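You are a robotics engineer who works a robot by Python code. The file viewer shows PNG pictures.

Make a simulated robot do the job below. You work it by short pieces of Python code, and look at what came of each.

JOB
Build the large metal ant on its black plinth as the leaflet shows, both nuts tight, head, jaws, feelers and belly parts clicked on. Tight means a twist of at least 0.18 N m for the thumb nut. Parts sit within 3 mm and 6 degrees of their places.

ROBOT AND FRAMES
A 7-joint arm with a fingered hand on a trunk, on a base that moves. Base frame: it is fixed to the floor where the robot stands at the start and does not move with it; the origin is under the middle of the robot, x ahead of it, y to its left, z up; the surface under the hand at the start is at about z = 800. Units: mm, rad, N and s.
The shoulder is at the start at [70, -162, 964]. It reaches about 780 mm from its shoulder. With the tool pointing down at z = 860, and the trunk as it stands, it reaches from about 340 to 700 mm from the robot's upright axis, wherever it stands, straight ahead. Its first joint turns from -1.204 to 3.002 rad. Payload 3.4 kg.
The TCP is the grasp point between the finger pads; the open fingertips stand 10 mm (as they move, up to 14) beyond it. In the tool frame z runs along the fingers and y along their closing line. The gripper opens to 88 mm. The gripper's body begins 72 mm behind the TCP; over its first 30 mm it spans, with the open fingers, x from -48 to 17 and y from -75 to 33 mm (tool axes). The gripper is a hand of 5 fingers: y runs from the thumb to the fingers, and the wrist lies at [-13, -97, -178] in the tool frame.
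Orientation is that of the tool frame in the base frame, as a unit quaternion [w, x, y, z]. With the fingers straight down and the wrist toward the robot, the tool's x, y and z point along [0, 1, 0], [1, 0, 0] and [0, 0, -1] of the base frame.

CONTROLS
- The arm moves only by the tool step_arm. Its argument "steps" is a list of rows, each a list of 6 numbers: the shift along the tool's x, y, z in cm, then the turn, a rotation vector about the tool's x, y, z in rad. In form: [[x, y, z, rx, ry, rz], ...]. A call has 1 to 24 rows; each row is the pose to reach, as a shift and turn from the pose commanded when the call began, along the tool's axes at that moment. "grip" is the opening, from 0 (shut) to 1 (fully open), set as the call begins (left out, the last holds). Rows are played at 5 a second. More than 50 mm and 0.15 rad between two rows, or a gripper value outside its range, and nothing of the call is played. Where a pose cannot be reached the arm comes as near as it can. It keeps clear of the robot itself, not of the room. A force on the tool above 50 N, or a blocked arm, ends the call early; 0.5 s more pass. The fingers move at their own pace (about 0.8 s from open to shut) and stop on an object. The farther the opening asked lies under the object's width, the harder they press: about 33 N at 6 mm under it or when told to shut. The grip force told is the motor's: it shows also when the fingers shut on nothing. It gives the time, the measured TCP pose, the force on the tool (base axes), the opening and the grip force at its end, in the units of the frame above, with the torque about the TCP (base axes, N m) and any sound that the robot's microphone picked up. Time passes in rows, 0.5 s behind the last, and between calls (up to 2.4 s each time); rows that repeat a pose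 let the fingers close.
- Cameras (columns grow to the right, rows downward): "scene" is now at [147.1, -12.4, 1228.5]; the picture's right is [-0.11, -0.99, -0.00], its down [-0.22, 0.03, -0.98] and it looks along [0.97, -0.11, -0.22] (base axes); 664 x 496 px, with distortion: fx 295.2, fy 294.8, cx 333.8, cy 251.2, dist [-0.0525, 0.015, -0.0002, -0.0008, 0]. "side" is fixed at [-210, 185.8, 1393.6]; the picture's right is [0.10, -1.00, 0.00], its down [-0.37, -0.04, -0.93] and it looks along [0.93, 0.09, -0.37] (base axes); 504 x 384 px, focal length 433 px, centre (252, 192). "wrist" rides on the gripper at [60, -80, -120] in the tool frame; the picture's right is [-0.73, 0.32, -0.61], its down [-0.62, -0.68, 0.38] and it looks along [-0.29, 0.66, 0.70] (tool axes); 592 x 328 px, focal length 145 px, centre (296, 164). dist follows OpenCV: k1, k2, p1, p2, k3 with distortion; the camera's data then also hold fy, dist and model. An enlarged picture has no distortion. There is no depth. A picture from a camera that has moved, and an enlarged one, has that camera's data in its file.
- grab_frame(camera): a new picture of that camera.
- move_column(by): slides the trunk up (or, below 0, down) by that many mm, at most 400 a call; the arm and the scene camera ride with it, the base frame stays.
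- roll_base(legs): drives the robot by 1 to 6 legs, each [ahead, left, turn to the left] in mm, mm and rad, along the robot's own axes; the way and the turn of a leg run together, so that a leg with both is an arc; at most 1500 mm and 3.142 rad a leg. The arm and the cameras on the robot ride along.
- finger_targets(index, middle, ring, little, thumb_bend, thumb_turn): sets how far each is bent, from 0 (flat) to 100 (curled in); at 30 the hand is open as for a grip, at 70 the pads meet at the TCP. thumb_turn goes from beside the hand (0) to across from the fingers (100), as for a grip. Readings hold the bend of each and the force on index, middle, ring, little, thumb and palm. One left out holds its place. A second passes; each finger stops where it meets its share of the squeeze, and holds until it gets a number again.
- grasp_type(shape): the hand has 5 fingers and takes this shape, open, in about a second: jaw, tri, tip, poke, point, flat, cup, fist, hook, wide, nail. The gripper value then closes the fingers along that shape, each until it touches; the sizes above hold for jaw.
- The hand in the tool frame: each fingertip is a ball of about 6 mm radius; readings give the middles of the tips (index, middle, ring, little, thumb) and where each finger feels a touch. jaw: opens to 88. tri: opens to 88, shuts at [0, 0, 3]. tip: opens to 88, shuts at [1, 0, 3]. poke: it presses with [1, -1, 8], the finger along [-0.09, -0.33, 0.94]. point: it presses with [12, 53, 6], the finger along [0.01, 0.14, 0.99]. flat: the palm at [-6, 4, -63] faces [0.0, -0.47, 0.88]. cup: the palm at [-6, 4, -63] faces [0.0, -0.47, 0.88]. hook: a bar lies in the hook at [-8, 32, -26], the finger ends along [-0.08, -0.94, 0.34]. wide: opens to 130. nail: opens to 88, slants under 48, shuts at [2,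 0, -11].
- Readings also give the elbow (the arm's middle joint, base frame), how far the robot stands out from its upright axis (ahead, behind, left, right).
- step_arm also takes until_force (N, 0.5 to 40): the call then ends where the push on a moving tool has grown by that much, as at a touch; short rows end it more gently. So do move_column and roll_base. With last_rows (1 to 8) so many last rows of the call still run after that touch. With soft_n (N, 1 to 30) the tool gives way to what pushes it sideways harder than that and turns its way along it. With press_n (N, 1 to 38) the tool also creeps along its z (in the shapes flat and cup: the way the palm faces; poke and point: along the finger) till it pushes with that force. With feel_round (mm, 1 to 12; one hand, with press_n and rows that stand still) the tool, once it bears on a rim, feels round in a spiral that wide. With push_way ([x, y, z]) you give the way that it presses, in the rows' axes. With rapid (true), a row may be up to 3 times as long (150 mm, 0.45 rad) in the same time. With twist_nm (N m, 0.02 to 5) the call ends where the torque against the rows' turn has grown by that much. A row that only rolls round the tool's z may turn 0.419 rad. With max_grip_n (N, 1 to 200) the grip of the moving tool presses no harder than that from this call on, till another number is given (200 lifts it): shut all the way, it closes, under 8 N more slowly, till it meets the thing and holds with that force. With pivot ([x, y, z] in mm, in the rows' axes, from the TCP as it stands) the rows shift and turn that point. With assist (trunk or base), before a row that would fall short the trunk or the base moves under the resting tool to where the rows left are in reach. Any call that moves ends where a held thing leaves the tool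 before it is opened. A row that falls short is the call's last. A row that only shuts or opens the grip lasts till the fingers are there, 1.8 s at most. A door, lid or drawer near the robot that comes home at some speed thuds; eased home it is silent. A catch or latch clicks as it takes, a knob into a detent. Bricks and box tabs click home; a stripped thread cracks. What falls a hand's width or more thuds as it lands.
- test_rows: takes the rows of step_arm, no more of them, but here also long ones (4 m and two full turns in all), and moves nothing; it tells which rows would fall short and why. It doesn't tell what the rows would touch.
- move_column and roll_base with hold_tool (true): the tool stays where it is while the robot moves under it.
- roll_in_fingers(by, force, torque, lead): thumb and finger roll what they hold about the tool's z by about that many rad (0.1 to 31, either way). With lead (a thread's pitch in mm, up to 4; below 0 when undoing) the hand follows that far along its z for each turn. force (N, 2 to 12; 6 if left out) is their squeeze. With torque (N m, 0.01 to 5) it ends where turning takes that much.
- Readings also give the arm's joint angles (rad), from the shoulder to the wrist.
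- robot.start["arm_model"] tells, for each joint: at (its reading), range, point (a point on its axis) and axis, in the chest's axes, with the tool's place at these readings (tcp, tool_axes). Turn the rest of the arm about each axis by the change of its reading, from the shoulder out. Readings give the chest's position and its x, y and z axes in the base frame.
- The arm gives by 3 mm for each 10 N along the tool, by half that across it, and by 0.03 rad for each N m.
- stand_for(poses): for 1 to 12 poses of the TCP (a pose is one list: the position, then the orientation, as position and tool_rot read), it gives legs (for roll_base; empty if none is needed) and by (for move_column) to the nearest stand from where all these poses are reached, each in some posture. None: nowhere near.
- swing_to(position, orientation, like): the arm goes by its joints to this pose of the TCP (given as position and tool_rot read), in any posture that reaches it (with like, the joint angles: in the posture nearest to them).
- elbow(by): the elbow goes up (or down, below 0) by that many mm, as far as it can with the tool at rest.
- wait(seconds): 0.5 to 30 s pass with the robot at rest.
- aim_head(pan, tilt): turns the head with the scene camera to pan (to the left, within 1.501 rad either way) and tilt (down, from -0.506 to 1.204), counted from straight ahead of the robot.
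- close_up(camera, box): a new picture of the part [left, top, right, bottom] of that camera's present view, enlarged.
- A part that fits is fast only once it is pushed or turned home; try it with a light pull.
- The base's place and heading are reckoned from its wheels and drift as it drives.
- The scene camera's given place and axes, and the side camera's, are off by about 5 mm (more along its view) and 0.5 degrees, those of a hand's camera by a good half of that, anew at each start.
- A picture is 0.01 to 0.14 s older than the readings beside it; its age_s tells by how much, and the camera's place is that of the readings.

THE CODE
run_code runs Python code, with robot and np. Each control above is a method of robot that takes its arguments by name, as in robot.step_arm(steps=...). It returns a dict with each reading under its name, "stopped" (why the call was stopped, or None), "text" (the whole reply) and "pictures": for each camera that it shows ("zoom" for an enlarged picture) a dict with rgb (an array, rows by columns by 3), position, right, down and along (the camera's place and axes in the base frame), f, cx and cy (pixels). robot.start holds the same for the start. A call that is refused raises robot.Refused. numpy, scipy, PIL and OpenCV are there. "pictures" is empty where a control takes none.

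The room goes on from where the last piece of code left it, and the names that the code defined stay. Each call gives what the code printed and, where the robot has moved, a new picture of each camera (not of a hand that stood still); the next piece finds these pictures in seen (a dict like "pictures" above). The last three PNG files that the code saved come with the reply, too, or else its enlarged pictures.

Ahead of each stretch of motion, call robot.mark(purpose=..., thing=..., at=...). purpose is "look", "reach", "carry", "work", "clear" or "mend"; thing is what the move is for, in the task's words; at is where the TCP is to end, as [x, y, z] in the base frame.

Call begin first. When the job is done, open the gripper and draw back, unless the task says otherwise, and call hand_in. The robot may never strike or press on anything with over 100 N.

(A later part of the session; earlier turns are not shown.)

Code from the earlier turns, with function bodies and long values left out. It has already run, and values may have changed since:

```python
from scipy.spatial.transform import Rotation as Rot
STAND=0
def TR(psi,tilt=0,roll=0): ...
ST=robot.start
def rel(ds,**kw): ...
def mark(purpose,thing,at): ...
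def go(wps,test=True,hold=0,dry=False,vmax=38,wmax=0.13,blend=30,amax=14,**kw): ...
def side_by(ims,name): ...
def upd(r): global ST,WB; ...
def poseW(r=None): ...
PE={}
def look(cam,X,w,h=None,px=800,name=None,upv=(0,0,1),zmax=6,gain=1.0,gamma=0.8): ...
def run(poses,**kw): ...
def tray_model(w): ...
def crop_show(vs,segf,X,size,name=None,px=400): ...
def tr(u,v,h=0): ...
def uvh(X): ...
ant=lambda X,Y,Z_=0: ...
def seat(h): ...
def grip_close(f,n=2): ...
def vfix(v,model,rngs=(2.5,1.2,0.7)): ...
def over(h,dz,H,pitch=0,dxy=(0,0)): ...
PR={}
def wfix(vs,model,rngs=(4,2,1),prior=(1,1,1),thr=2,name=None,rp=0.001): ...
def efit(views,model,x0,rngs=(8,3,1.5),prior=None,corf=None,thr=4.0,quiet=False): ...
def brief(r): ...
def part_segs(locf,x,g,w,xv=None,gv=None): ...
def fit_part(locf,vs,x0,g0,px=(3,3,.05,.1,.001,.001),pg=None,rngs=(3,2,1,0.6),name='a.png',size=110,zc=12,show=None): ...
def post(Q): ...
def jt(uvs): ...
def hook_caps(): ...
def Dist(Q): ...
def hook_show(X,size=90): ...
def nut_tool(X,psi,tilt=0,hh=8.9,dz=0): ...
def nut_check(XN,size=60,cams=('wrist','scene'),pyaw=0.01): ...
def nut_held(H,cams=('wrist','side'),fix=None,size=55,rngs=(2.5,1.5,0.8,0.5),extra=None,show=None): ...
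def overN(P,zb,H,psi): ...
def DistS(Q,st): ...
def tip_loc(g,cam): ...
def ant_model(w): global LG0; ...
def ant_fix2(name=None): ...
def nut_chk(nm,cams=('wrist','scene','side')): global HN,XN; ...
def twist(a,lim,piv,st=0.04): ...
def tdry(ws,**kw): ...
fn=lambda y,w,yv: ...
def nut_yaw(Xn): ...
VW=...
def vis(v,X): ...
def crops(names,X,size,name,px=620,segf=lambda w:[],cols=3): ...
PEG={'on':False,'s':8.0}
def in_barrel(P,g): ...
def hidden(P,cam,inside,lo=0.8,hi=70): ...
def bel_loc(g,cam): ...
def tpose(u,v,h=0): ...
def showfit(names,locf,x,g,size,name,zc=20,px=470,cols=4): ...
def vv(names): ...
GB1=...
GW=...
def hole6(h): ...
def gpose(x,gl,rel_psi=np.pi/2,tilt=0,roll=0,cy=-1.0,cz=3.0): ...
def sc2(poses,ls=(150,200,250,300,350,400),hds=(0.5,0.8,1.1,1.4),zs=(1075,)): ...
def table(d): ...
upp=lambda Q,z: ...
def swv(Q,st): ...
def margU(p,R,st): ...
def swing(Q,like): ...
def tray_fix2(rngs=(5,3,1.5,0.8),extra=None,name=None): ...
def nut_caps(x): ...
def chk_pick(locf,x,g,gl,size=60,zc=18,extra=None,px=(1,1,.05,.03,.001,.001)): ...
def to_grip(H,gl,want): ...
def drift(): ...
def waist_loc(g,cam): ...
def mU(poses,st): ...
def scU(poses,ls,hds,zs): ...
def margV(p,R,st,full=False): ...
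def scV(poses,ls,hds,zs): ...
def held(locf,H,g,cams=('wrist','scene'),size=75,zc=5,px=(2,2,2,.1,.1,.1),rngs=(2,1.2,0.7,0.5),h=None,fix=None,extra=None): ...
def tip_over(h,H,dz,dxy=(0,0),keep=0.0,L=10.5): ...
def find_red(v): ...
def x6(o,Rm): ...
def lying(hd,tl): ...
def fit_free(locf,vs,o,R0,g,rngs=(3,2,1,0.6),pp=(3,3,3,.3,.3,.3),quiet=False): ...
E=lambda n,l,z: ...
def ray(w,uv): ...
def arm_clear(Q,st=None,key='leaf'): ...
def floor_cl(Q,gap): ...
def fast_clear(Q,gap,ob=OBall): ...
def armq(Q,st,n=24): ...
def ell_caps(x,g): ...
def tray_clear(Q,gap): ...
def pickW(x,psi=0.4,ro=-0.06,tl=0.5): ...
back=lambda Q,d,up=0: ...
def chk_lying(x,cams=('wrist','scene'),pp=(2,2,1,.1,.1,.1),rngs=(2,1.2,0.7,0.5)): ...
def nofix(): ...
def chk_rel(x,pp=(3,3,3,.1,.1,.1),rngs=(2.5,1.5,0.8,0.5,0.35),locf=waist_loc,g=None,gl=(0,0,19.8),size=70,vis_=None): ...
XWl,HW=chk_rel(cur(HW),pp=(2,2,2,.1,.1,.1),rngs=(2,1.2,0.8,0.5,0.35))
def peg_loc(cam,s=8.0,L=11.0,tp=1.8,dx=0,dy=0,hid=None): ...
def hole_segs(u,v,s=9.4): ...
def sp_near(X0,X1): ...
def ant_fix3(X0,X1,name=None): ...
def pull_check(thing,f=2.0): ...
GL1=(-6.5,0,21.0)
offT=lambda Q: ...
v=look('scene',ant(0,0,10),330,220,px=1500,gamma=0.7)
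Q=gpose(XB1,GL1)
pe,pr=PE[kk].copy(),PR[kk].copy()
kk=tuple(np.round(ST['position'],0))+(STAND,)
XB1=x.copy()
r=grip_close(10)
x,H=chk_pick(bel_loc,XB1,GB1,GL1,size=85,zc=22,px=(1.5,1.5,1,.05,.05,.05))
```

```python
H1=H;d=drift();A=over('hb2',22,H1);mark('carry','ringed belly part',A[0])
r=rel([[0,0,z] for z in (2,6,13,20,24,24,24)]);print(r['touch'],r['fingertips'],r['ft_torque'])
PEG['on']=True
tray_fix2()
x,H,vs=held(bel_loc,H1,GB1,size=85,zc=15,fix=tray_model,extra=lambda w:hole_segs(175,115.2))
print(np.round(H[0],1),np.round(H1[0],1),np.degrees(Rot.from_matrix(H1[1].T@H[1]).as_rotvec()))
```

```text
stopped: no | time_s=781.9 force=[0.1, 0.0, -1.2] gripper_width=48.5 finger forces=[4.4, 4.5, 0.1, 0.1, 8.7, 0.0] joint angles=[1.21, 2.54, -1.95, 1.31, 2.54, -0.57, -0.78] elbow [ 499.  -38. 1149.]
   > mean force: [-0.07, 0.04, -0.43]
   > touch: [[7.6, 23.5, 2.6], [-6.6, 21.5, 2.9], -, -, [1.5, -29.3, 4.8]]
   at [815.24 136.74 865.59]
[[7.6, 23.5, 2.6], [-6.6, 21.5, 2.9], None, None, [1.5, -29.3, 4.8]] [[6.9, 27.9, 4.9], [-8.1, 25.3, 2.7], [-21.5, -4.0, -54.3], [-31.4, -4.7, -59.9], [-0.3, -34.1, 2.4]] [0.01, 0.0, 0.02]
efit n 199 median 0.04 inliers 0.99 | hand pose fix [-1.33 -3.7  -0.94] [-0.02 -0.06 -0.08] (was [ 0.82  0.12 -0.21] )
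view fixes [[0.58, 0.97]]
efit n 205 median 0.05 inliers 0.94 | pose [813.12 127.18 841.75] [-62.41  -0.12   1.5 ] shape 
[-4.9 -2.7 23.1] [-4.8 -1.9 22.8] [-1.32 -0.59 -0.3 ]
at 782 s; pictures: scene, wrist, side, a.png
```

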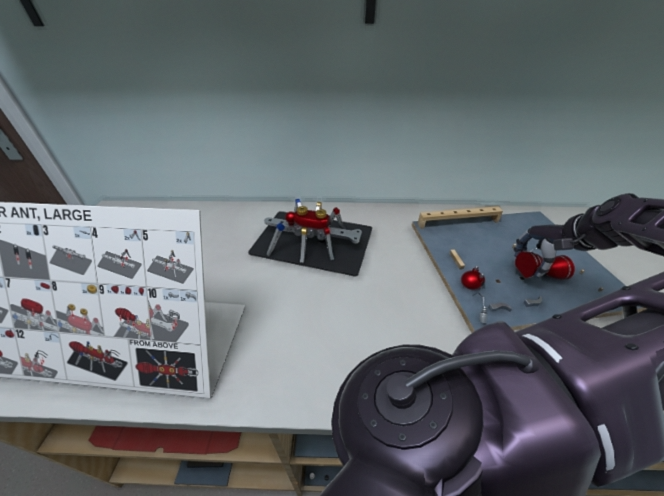

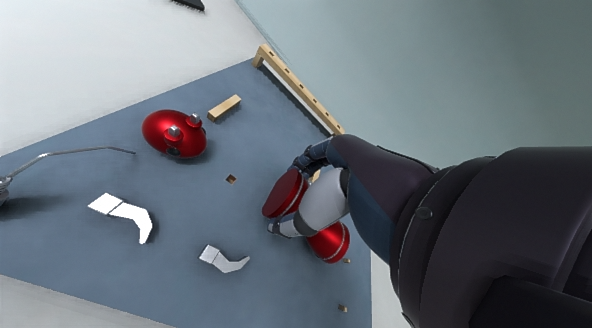

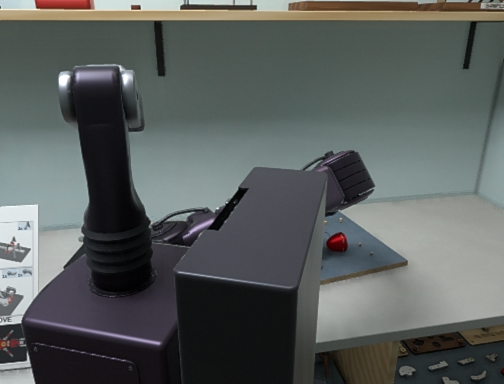

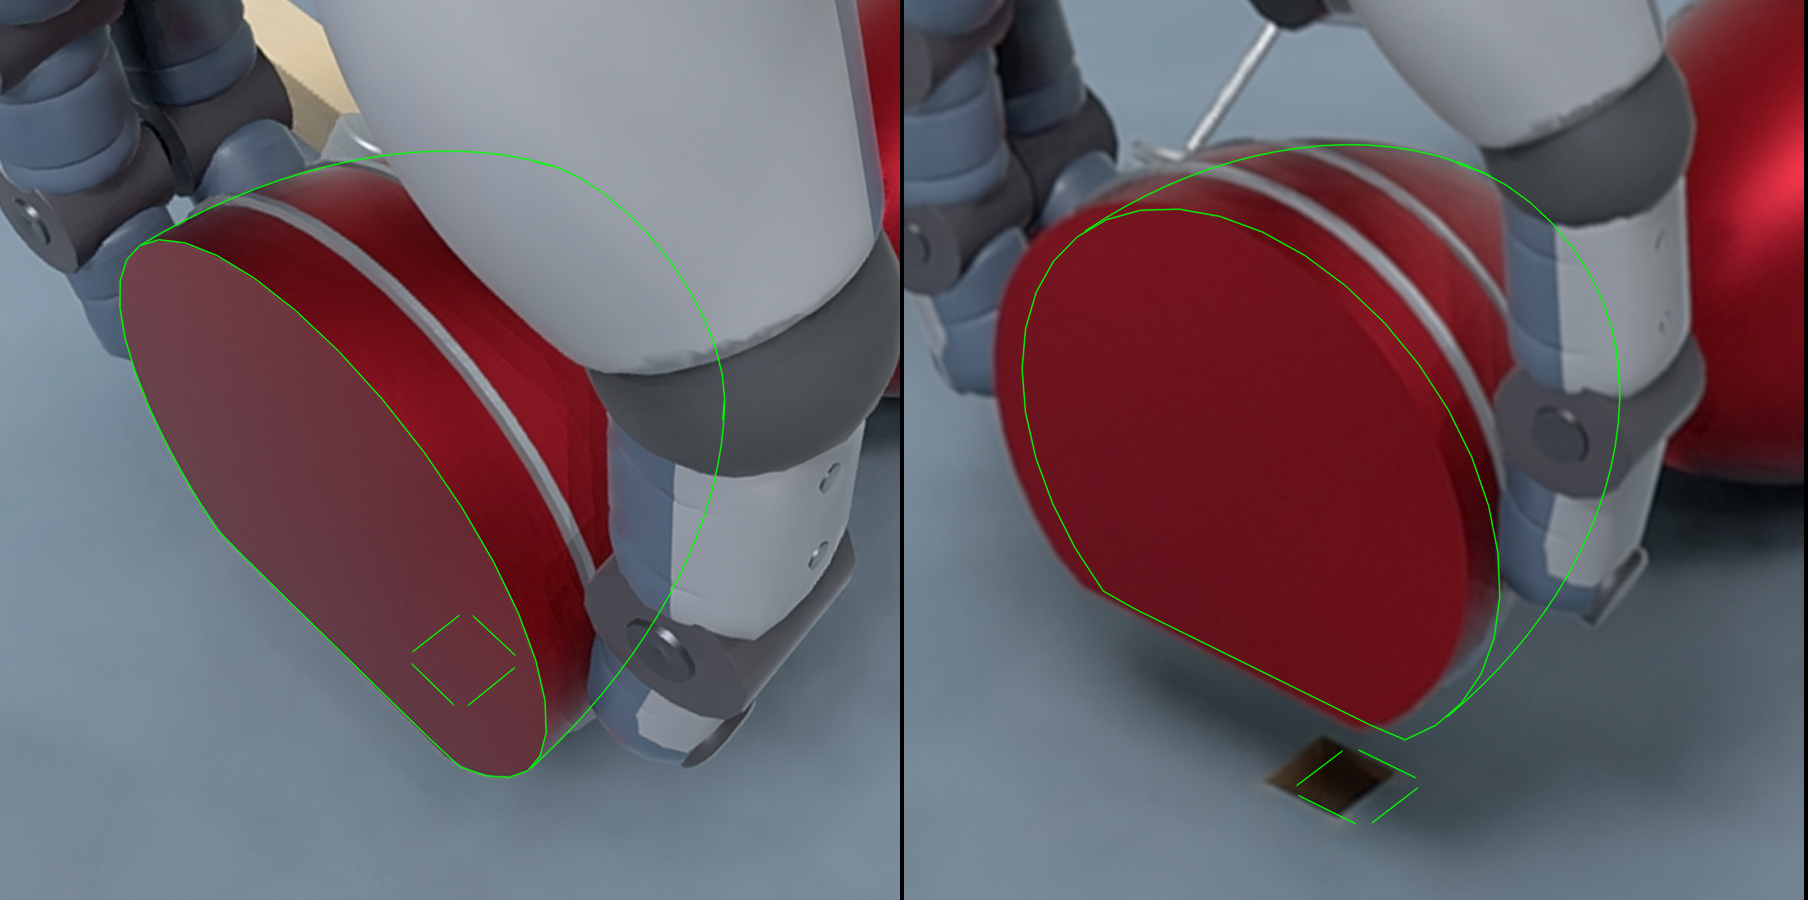

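```python
v=look('scene',tr(130,110,5),400,300,px=1700,gamma=0.7)
print(vfix(v,tray_model,rngs=(8,5,2.5,1.2,0.7)))
def fit_hole(vs,u,v_,s=9.4):
    y=efit(vs,lambda y,w:hole_segs(y[0],y[1],y[2]),[u,v_,s],rngs=(2,1.2,0.7),prior=(3,3,.3));return np.round(y,2)
print(fit_hole([v],175,115.2))
try:
    print(fit_hole([v],120,115))
except Exception as e: print(e)
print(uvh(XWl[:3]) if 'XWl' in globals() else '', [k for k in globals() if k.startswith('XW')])
x,H,vs=held(bel_loc,H,GB1,cams=('wrist',),size=85,zc=15,extra=lambda w:[])
x2,_=fit_part(bel_loc,[v],x,GB1,px=(2,2,2,.001,.001,.001),name=None);print(uvh(x[:3]),uvh(x2[:3]))
crop_show([v],lambda w:tray_model(w)+hole_segs(175,115.2)+hole_segs(120,115)+part_segs(bel_loc,x,GB1,w),tr(150,115,15),150,'b.png',px=1200)
```

```text
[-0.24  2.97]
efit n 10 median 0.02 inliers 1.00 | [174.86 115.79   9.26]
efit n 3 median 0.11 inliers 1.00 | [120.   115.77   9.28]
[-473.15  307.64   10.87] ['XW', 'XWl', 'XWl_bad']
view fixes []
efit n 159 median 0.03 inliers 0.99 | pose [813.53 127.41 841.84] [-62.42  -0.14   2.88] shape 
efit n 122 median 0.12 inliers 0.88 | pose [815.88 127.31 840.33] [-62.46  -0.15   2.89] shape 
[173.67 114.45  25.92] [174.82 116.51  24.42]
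at 782 s; pictures: a.png, b.png
```

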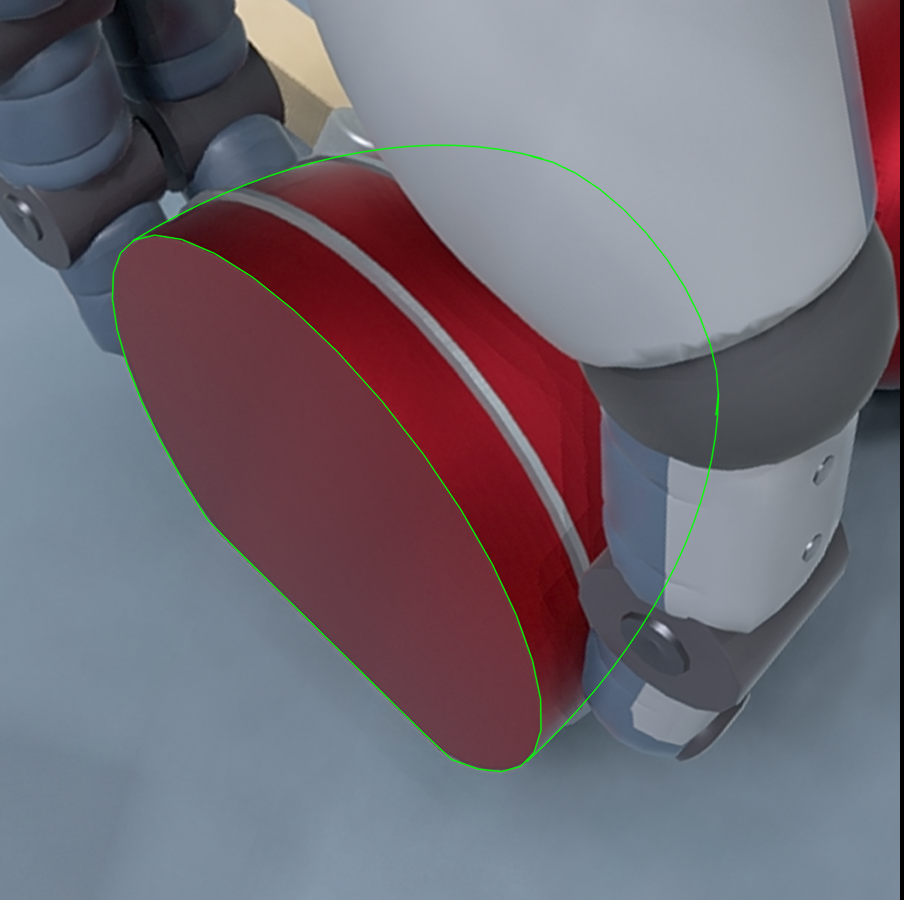

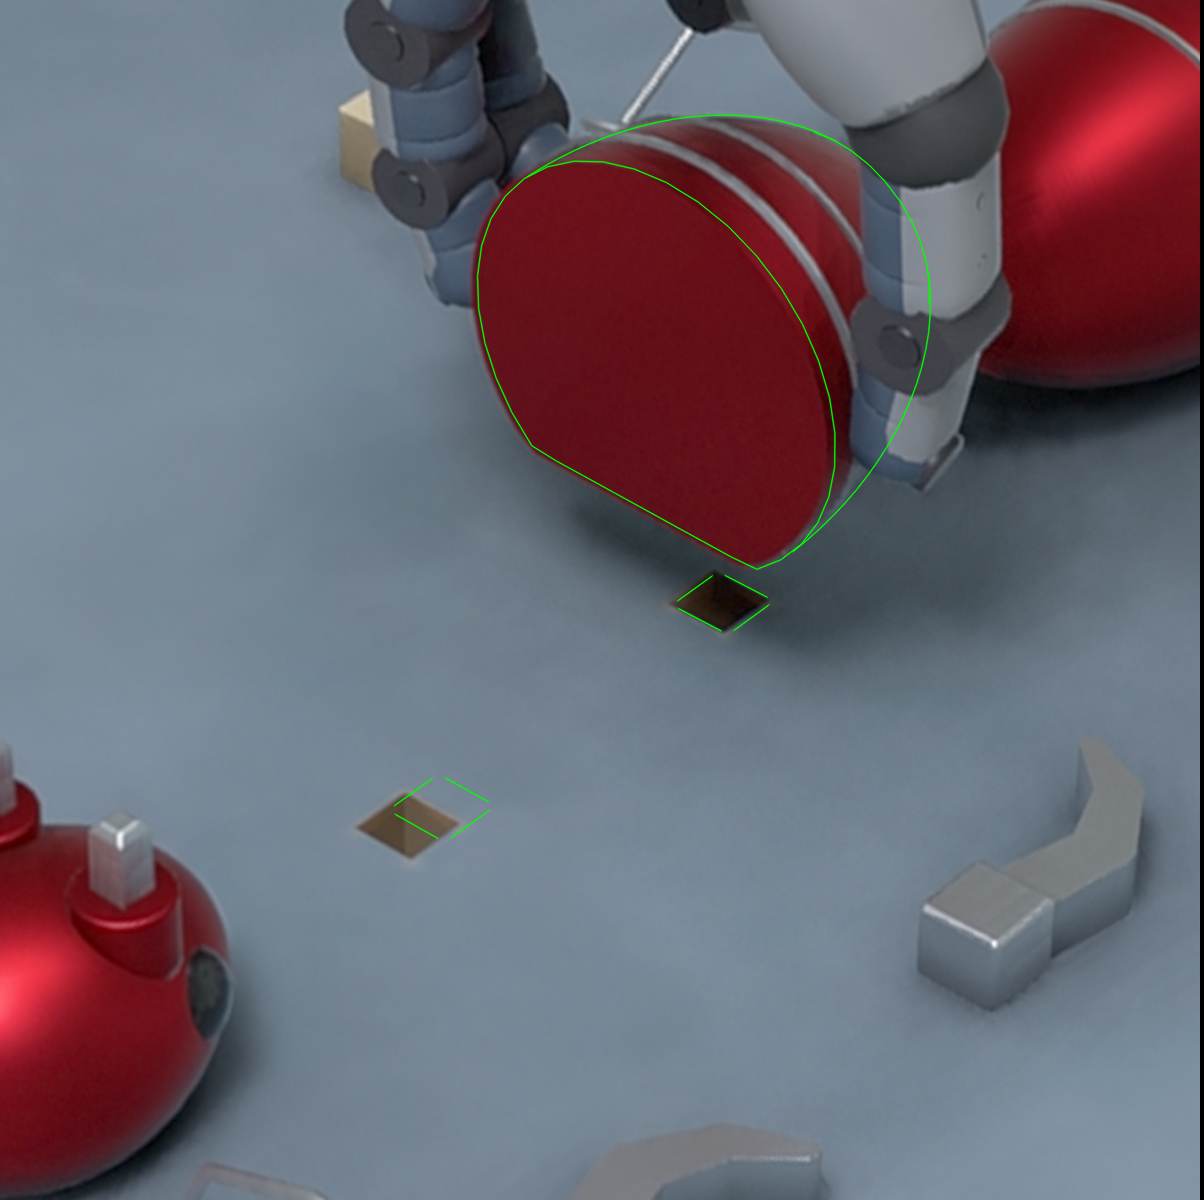

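```python
H1=H;d=drift();print(d);A=over('hb2',24,H1,dxy=(-4,0));A=(A[0]+d,A[1]);p,R=poseW()
ws=[(p+[0,6,45],R),(np.array([812,300,962.]),TR(0.37,-0.08,0.03)),(np.array([808,600,965.]),TR(0.12,0,0)),(A[0]+[0,4,66],A[1]),(A[0]+[0,2,20],A[1]),A]
print(tdry(ws,blend=24));mark('carry','ringed belly part',over('hb2',0,H1)[0])
r=go(ws,blend=24)
if not r['stopped']:
    ant_fix3(-135,-60)
    x,H,vs=held(bel_loc,H1,GB1,size=95,zc=10,h='hb2')
```

```text
[-1.2  -3.75  0.  ]
(21, 'every row is in reach')
stopped: no | time_s=787.2 force=[1.3, -0.3, -0.6] gripper_width=47.9 finger forces=[4.2, 4.2, 0.0, 0.0, 8.2, 0.0] joint angles=[-0.9, 2.35, -0.04, 1.09, 1.96, -0.81, 1.4] elbow [ 699.  326. 1184.]
   > touch: [[7.6, 23.9, 3.1], [-7.1, 21.4, 3.2], -, -, [-0.1, -29.8, 4.0]]
   at [805.02 721.79 889.29] off [ 2.01  2.19 -4.73] deg [-0.23  0.27  0.3 ]
efit n 102 median 0.04 inliers 1.00 | hand pose fix [ 0.76 -0.22 -1.07] [ 0.01 -0.   -0.03] (was [ 0.4   0.17 -0.71] )
view fixes [[0.82, -0.78]]
efit n 277 median 0.08 inliers 0.96 | pose [801.28 717.62 868.04] [-86.88   1.79   0.38] shape 
off seat [-3.31  0.19 20.92] peg tip [-3.64  0.26 10.42] deg about x,y,z [0.4 1.8 0.3]
at 787 s; pictures: scene, wrist, side, a.png
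```

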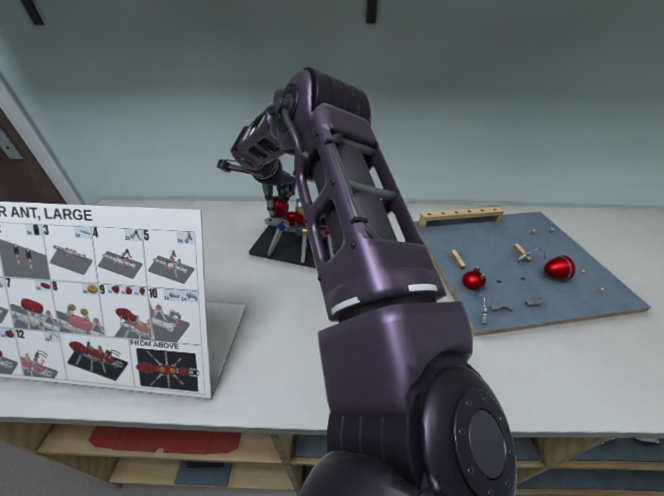

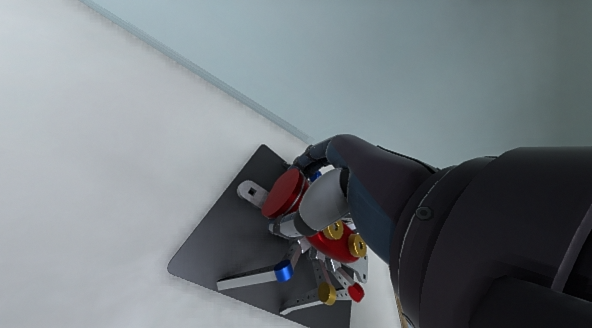

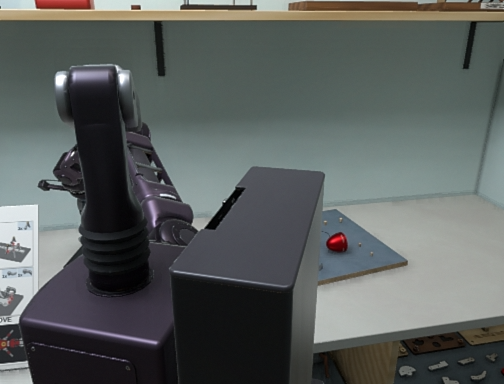

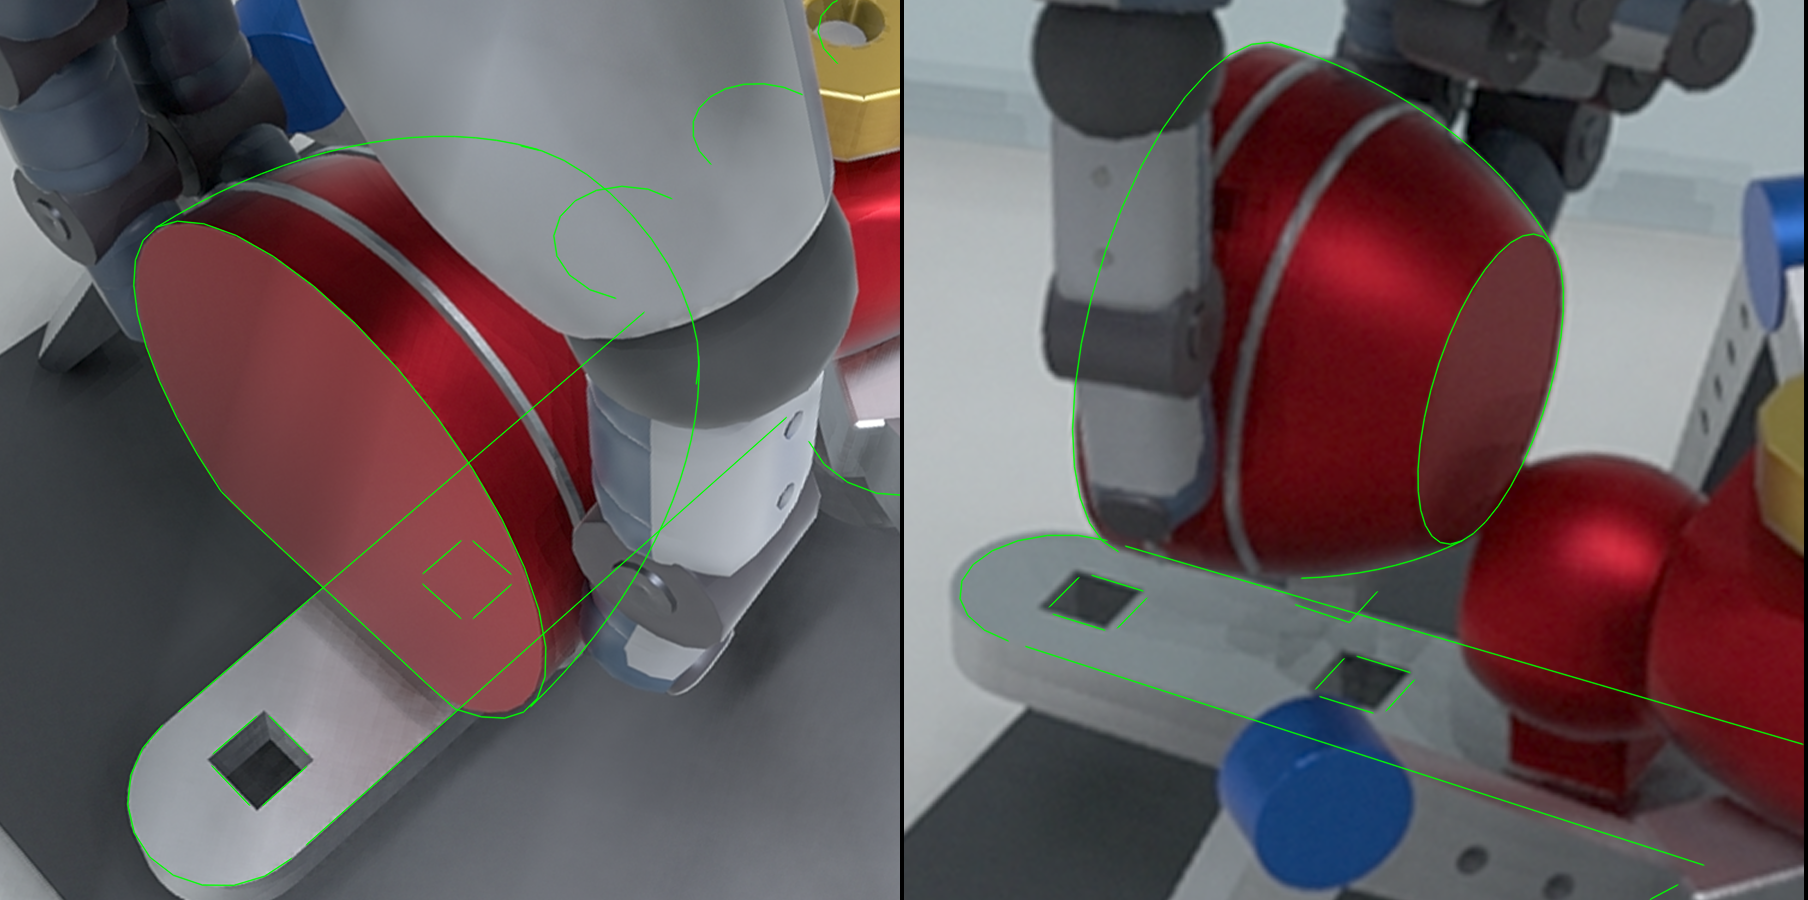

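```python
FXB=sp_near(-135,-62)
x,H,vs=held(bel_loc,H,GB1,size=95,zc=10,h='hb2',fix=FXB)
xw,Hw,_=held(bel_loc,H,GB1,cams=('wrist',),size=95,zc=10,h='hb2',fix=FXB)
v=look('scene',ant(-86,0,10),60,60,px=900,gamma=0.6,gain=1.3);vfix(vs[1],FXB)
a=crop_show([vs[1]],lambda w:[],ant(-88,0,10),50,px=900);b=crop_show([vs[1]],lambda w:part_segs(bel_loc,x,GB1,w)+FXB(w),ant(-88,0,10),50,px=900)
g=a.astype(float);g=np.clip((g-60)*2.5,0,255).astype(np.uint8)
side_by([g,b],'b.png')
```

```text
view fixes [[0.47, 0.14]]
efit n 279 median 0.11 inliers 0.97 | pose [802.31 717.23 867.11] [-86.66   1.87   0.53] shape 
off seat [-2.87  1.2  19.99] peg tip [-3.22  1.3   9.49] deg about x,y,z [0.5 1.9 0.5]
view fixes []
efit n 151 median 0.03 inliers 0.99 | pose [802.41 717.1  866.25] [-86.68   2.17   0.24] shape 
off seat [-2.74  1.29 19.12] peg tip [-3.13  1.33  8.63] deg about x,y,z [0.2 2.2 0.5]
at 787 s; pictures: a.png, b.png
```

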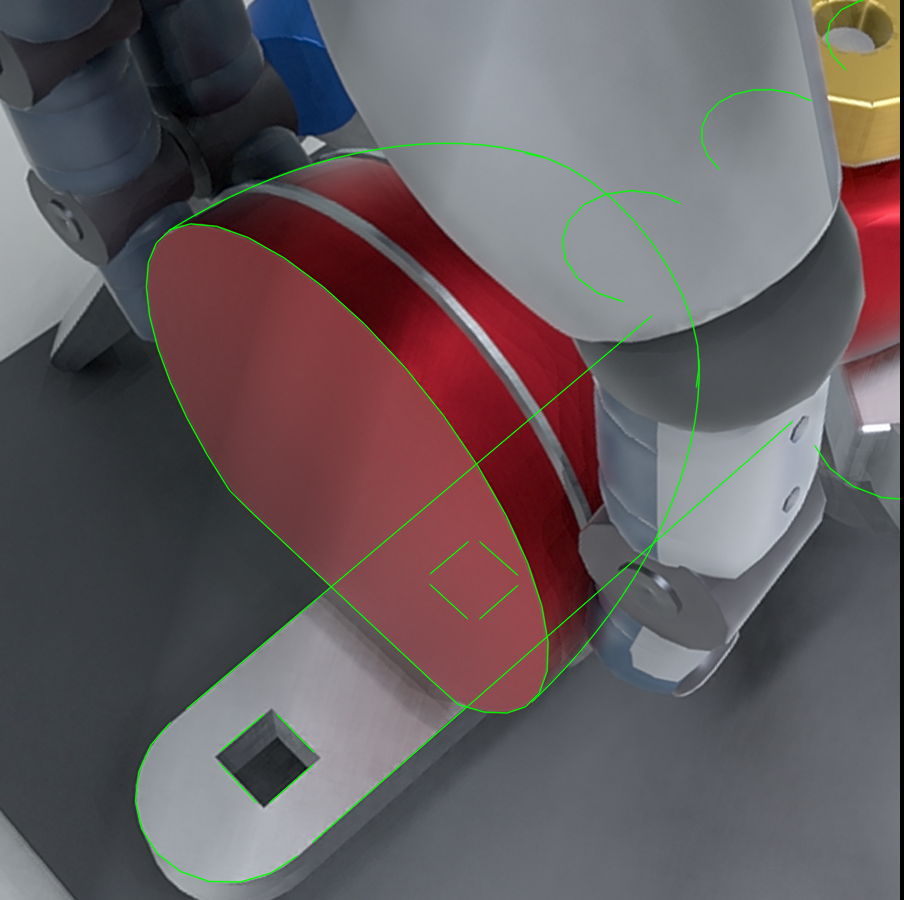

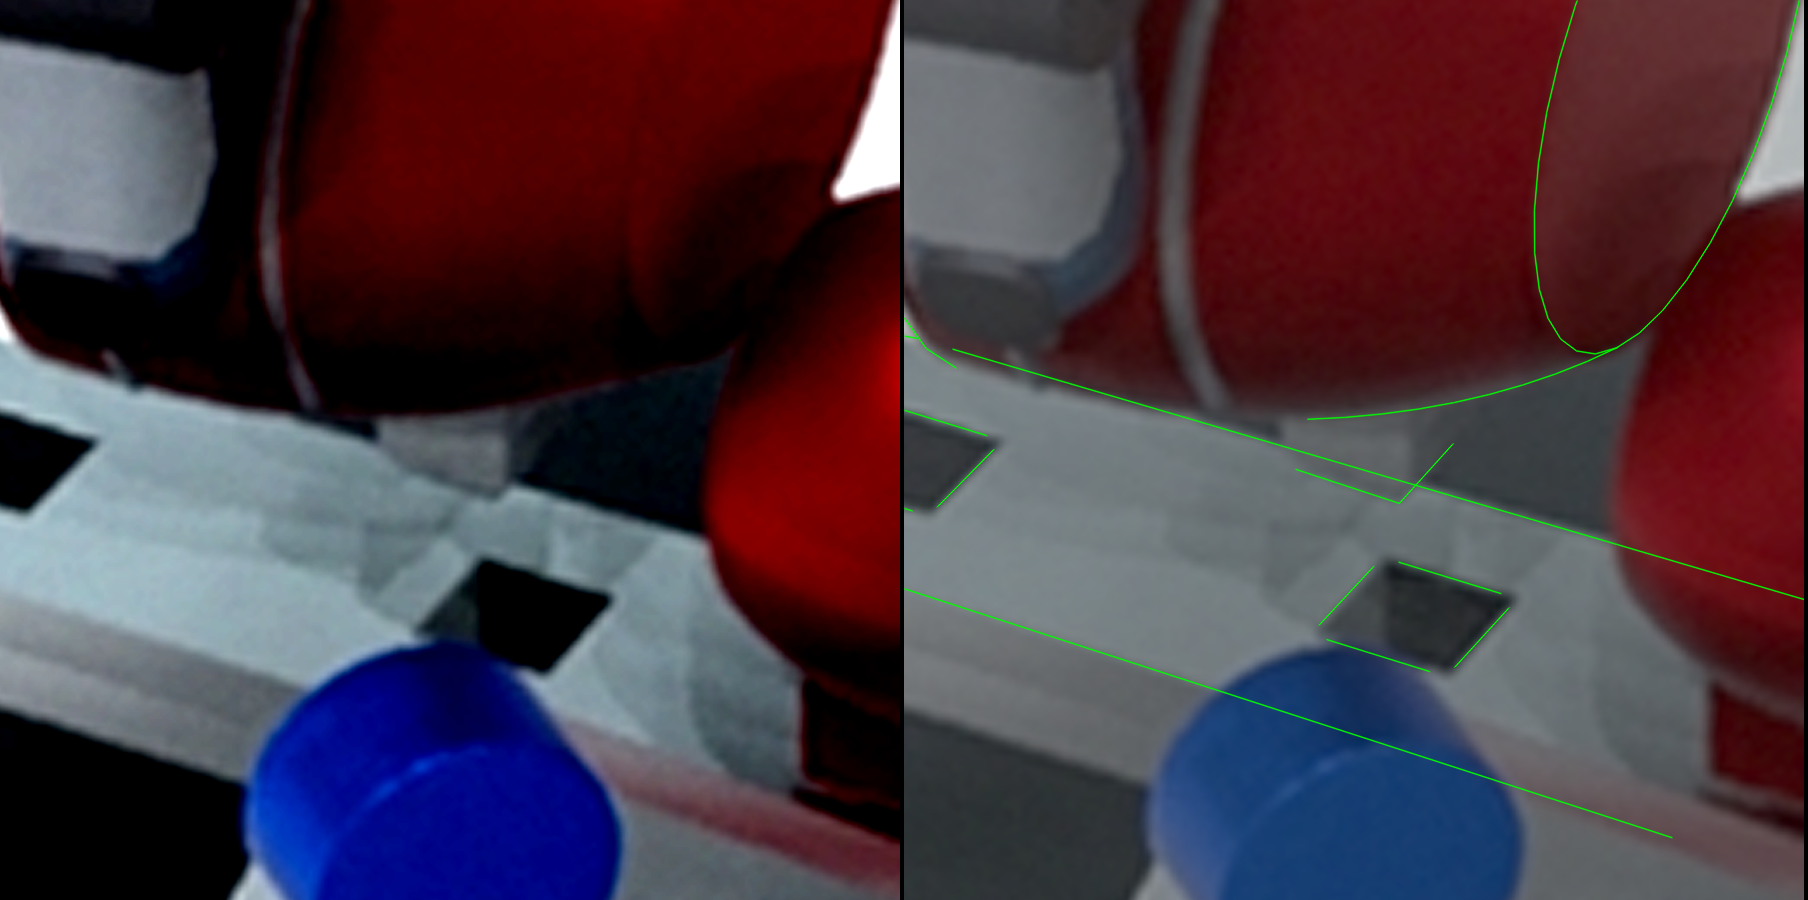

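```python
for i in range(2):
    ant_fix2();xw,Hw,_=held(bel_loc,Hw,GB1,cams=('wrist',),size=95,zc=10,h='hb2',fix=FXB)
ant_fix3(-135,125);xw,Hw,_=held(bel_loc,Hw,GB1,cams=('wrist',),size=95,zc=10,h='hb2',fix=FXB)
print(np.round(Hw[0],2),np.round(H1[0],2))
v=look('wrist',ant(-40,0,0),330,330,px=1400,gamma=0.7)
crop_show([v],ant_model,ant(-40,0,0),300,'b.png',px=1300)
```

```text
efit n 743 median 0.20 inliers 0.88 | hand pose fix [ 1.51  0.23 -0.17] [-0.03  0.01 -0.56] (was [ 0.76 -0.22 -1.07] )
view fixes []
efit n 153 median 0.03 inliers 0.98 | pose [803.12 717.58 867.07] [-87.2    2.14   0.19] shape 
off seat [-3.18  2.03 19.94] peg tip [-3.57  2.07  9.45] deg about x,y,z [ 0.2  2.1 -0. ]
efit n 735 median 0.17 inliers 0.89 | hand pose fix [ 1.69  0.12 -0.19] [-0.03  0.07 -0.68] (was [ 1.51  0.23 -0.17] )
view fixes []
efit n 151 median 0.03 inliers 0.99 | pose [803.24 717.49 867.13] [-87.33   2.12   0.17] shape 
off seat [-3.09  2.15 20.01] peg tip [-3.47  2.18  9.52] deg about x,y,z [ 0.2  2.1 -0.2]
efit n 116 median 0.08 inliers 1.00 | hand pose fix [-0.48 -0.27 -0.07] [-0.06 -0.   -0.05] (was [ 0.4   0.17 -0.71] )
view fixes []
efit n 155 median 0.03 inliers 0.97 | pose [801.15 716.99 867.25] [-86.71   2.1    0.21] shape 
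off seat [-2.68  0.03 20.13] peg tip [-3.07  0.07  9.64] deg about x,y,z [0.2 2.1 0.5]
[-4.07 -1.94 22.85] [-4.9  -2.19 23.04]
at 787 s; pictures: a.png, b.png
```

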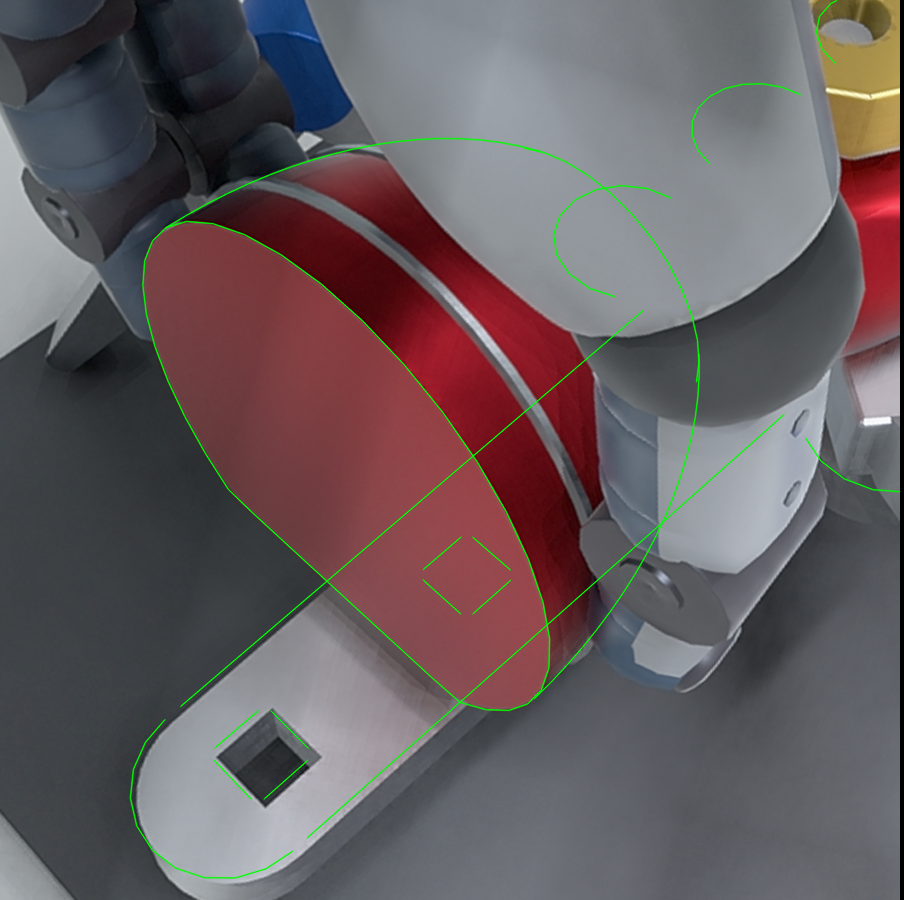

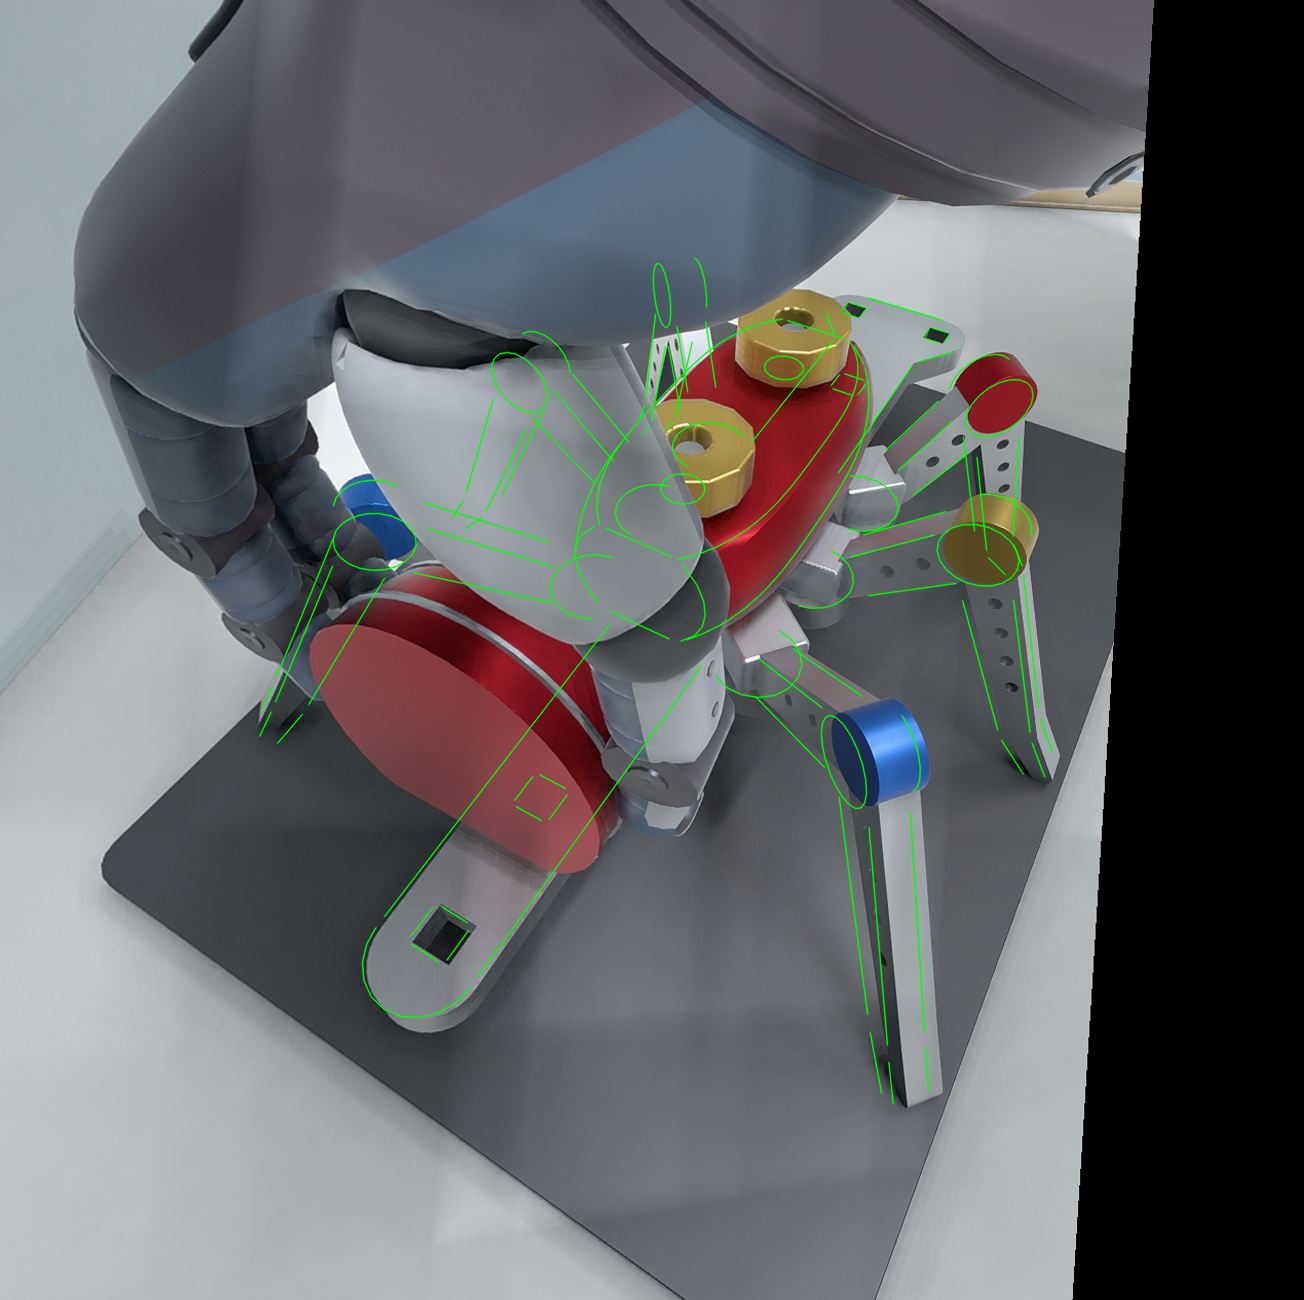

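```python
def ant_fix4(tail=(-135,-100),head=(95,125),rp=0.003,name=None):
    nofix();vs=[look('wrist',ant(sum(t)/2,0,0),90,90,px=900,gamma=0.7) for t in (tail,head)]
    md=lambda w:sp_near(*tail)(w)+sp_near(*head)(w)
    wfix(vs,md,rngs=(3,2,1.2,0.8,0.5,0.35),prior=(1.5,1.5,.7),rp=rp)
    if name: side_by([crop_show([v],md,ant(sum(t)/2,0,0),60,px=800) for v,t in zip(vs,(tail,head))],name)
    return vs
ant_fix4(name='b.png')
xw,Hw,_=held(bel_loc,Hw,GB1,cams=('wrist',),size=95,zc=10,h='hb2',fix=FXB)
x,H,vs=held(bel_loc,Hw,GB1,size=95,zc=10,h='hb2',fix=FXB)
```

```text
efit n 180 median 0.03 inliers 1.00 | hand pose fix [ 0.6  -0.04 -0.85] [-0.29  0.03 -0.41] (was [ 0.4   0.17 -0.71] )
view fixes []
efit n 154 median 0.03 inliers 0.98 | pose [802.23 717.17 866.43] [-87.04   1.88   0.18] shape 
off seat [-2.81  1.12 19.31] peg tip [-3.15  1.15  8.81] deg about x,y,z [0.2 1.9 0.1]
view fixes [[0.42, 0.14]]
efit n 280 median 0.13 inliers 0.96 | pose [802.58 717.2  866.94] [-86.88   1.64   1.01] shape 
off seat [-2.83  1.47 19.82] peg tip [-3.13  1.65  9.33] deg about x,y,z [1.  1.6 0.3]
at 787 s; pictures: b.png, a.png
```

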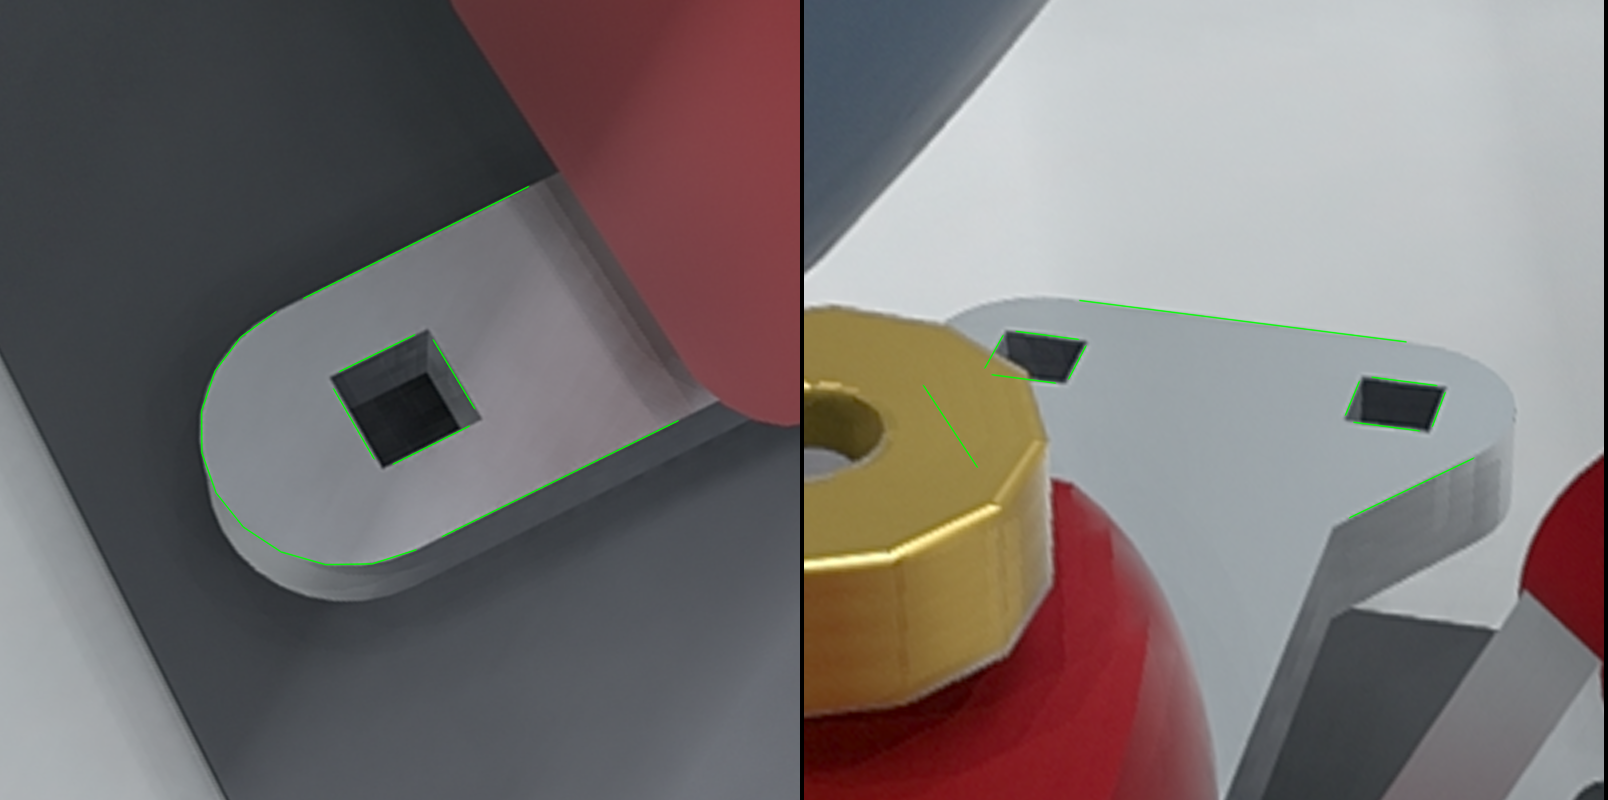

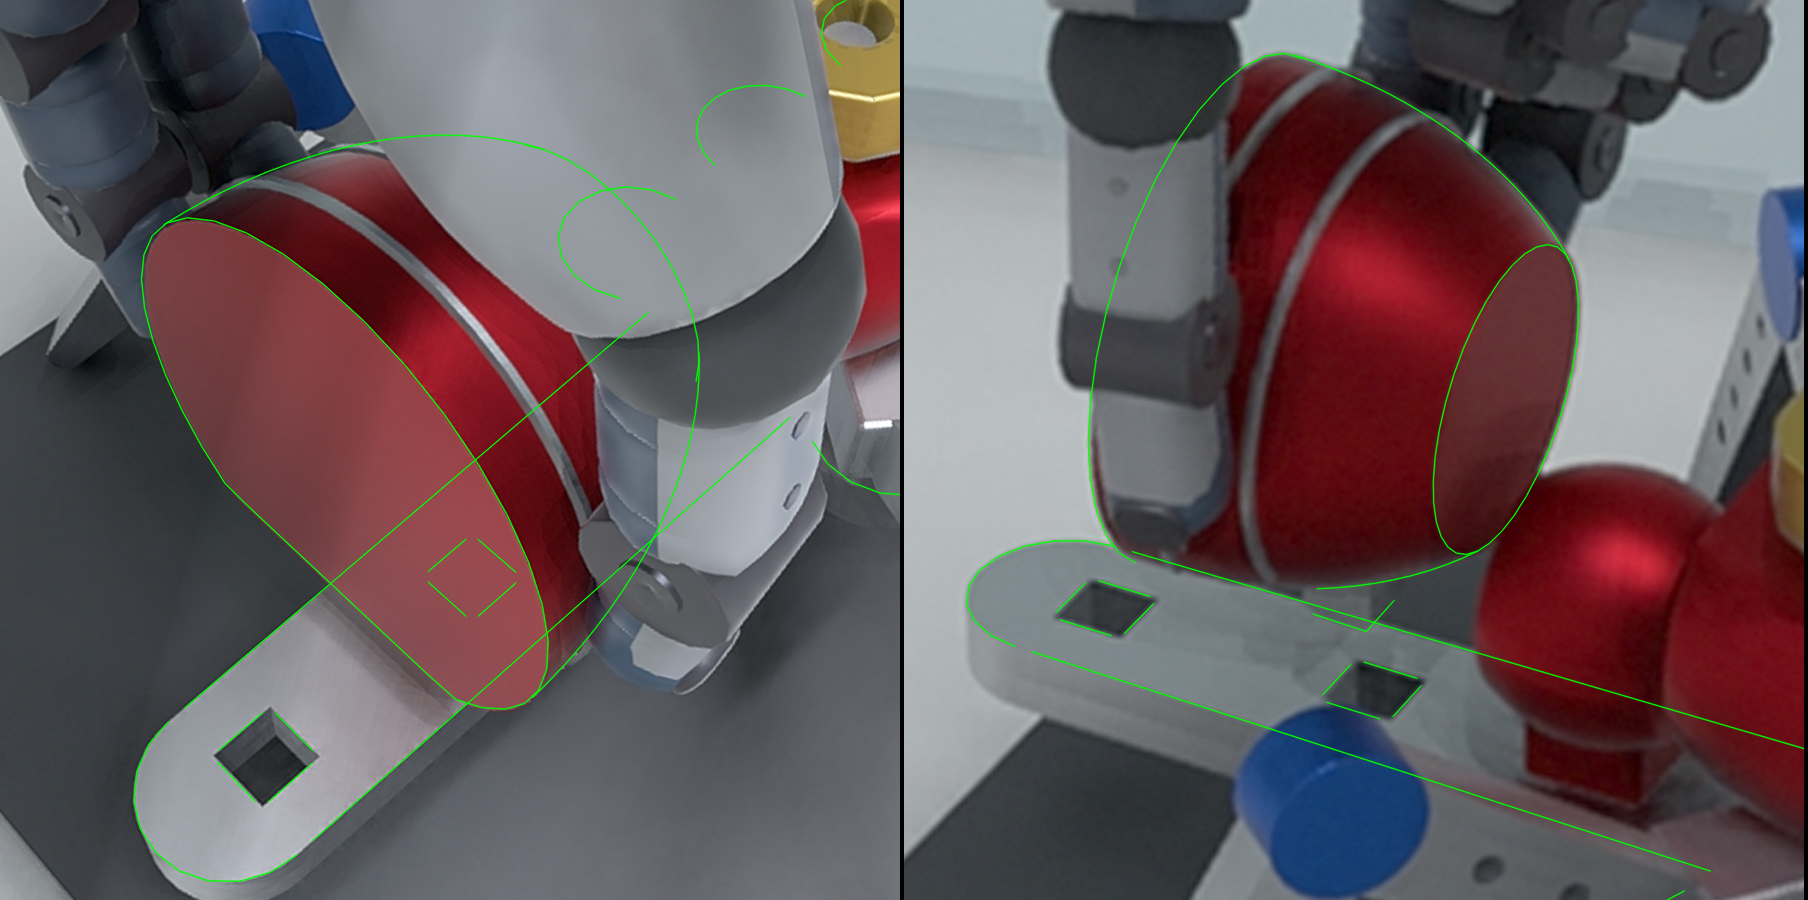

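```python
A=tip_over('hb2',Hw,13.5,dxy=(-0.3,0),L=11);p,R=poseW()
r=run([(p*.35+A[0]*.65+[0,0,1],A[1]),A,A],until_force=3)
ant_fix4()
xw,Hw,_=held(bel_loc,Hw,GB1,cams=('wrist',),size=95,zc=10,h='hb2',fix=FXB)
x,H,vs=held(bel_loc,Hw,GB1,size=95,zc=10,h='hb2',fix=FXB)
```

```text
stopped: no | time_s=787.9 force=[-0.5, 0.4, -0.6] gripper_width=47.9 finger forces=[4.2, 4.2, 0.0, 0.0, 8.2, 0.1] joint angles=[-0.93, 2.36, -0.03, 1.07, 1.96, -0.83, 1.38] elbow [ 702.  331. 1184.]
   > touch: [[6.8, 23.7, 2.6], [-7.1, 22.4, 3.1], -, -, [-0.1, -30.2, 3.4]]
   at [805.26 720.49 884.27] off [0.98 0.72 1.08] deg [ 0.44 -0.03  0.47]
efit n 173 median 0.03 inliers 1.00 | hand pose fix [ 0.13 -1.42 -0.78] [-0.19  0.04 -0.38] (was [ 0.49 -0.84 -0.43] )
view fixes []
efit n 152 median 0.03 inliers 0.99 | pose [801.9  714.86 861.34] [-87.11   0.27   0.1 ] shape 
off seat [-0.52  0.68 14.22] peg tip [-0.57  0.7   3.72] deg about x,y,z [0.1 0.3 0.1]
view fixes [[0.49, 0.1]]
efit n 251 median 0.12 inliers 0.96 | pose [802.22 714.92 861.87] [-87.     0.05   0.91] shape 
off seat [-0.57  0.99 14.75] peg tip [-0.58  1.16  4.25] deg about x,y,z [0.9 0.  0.2]
at 788 s; pictures: scene, wrist, side, a.png
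```

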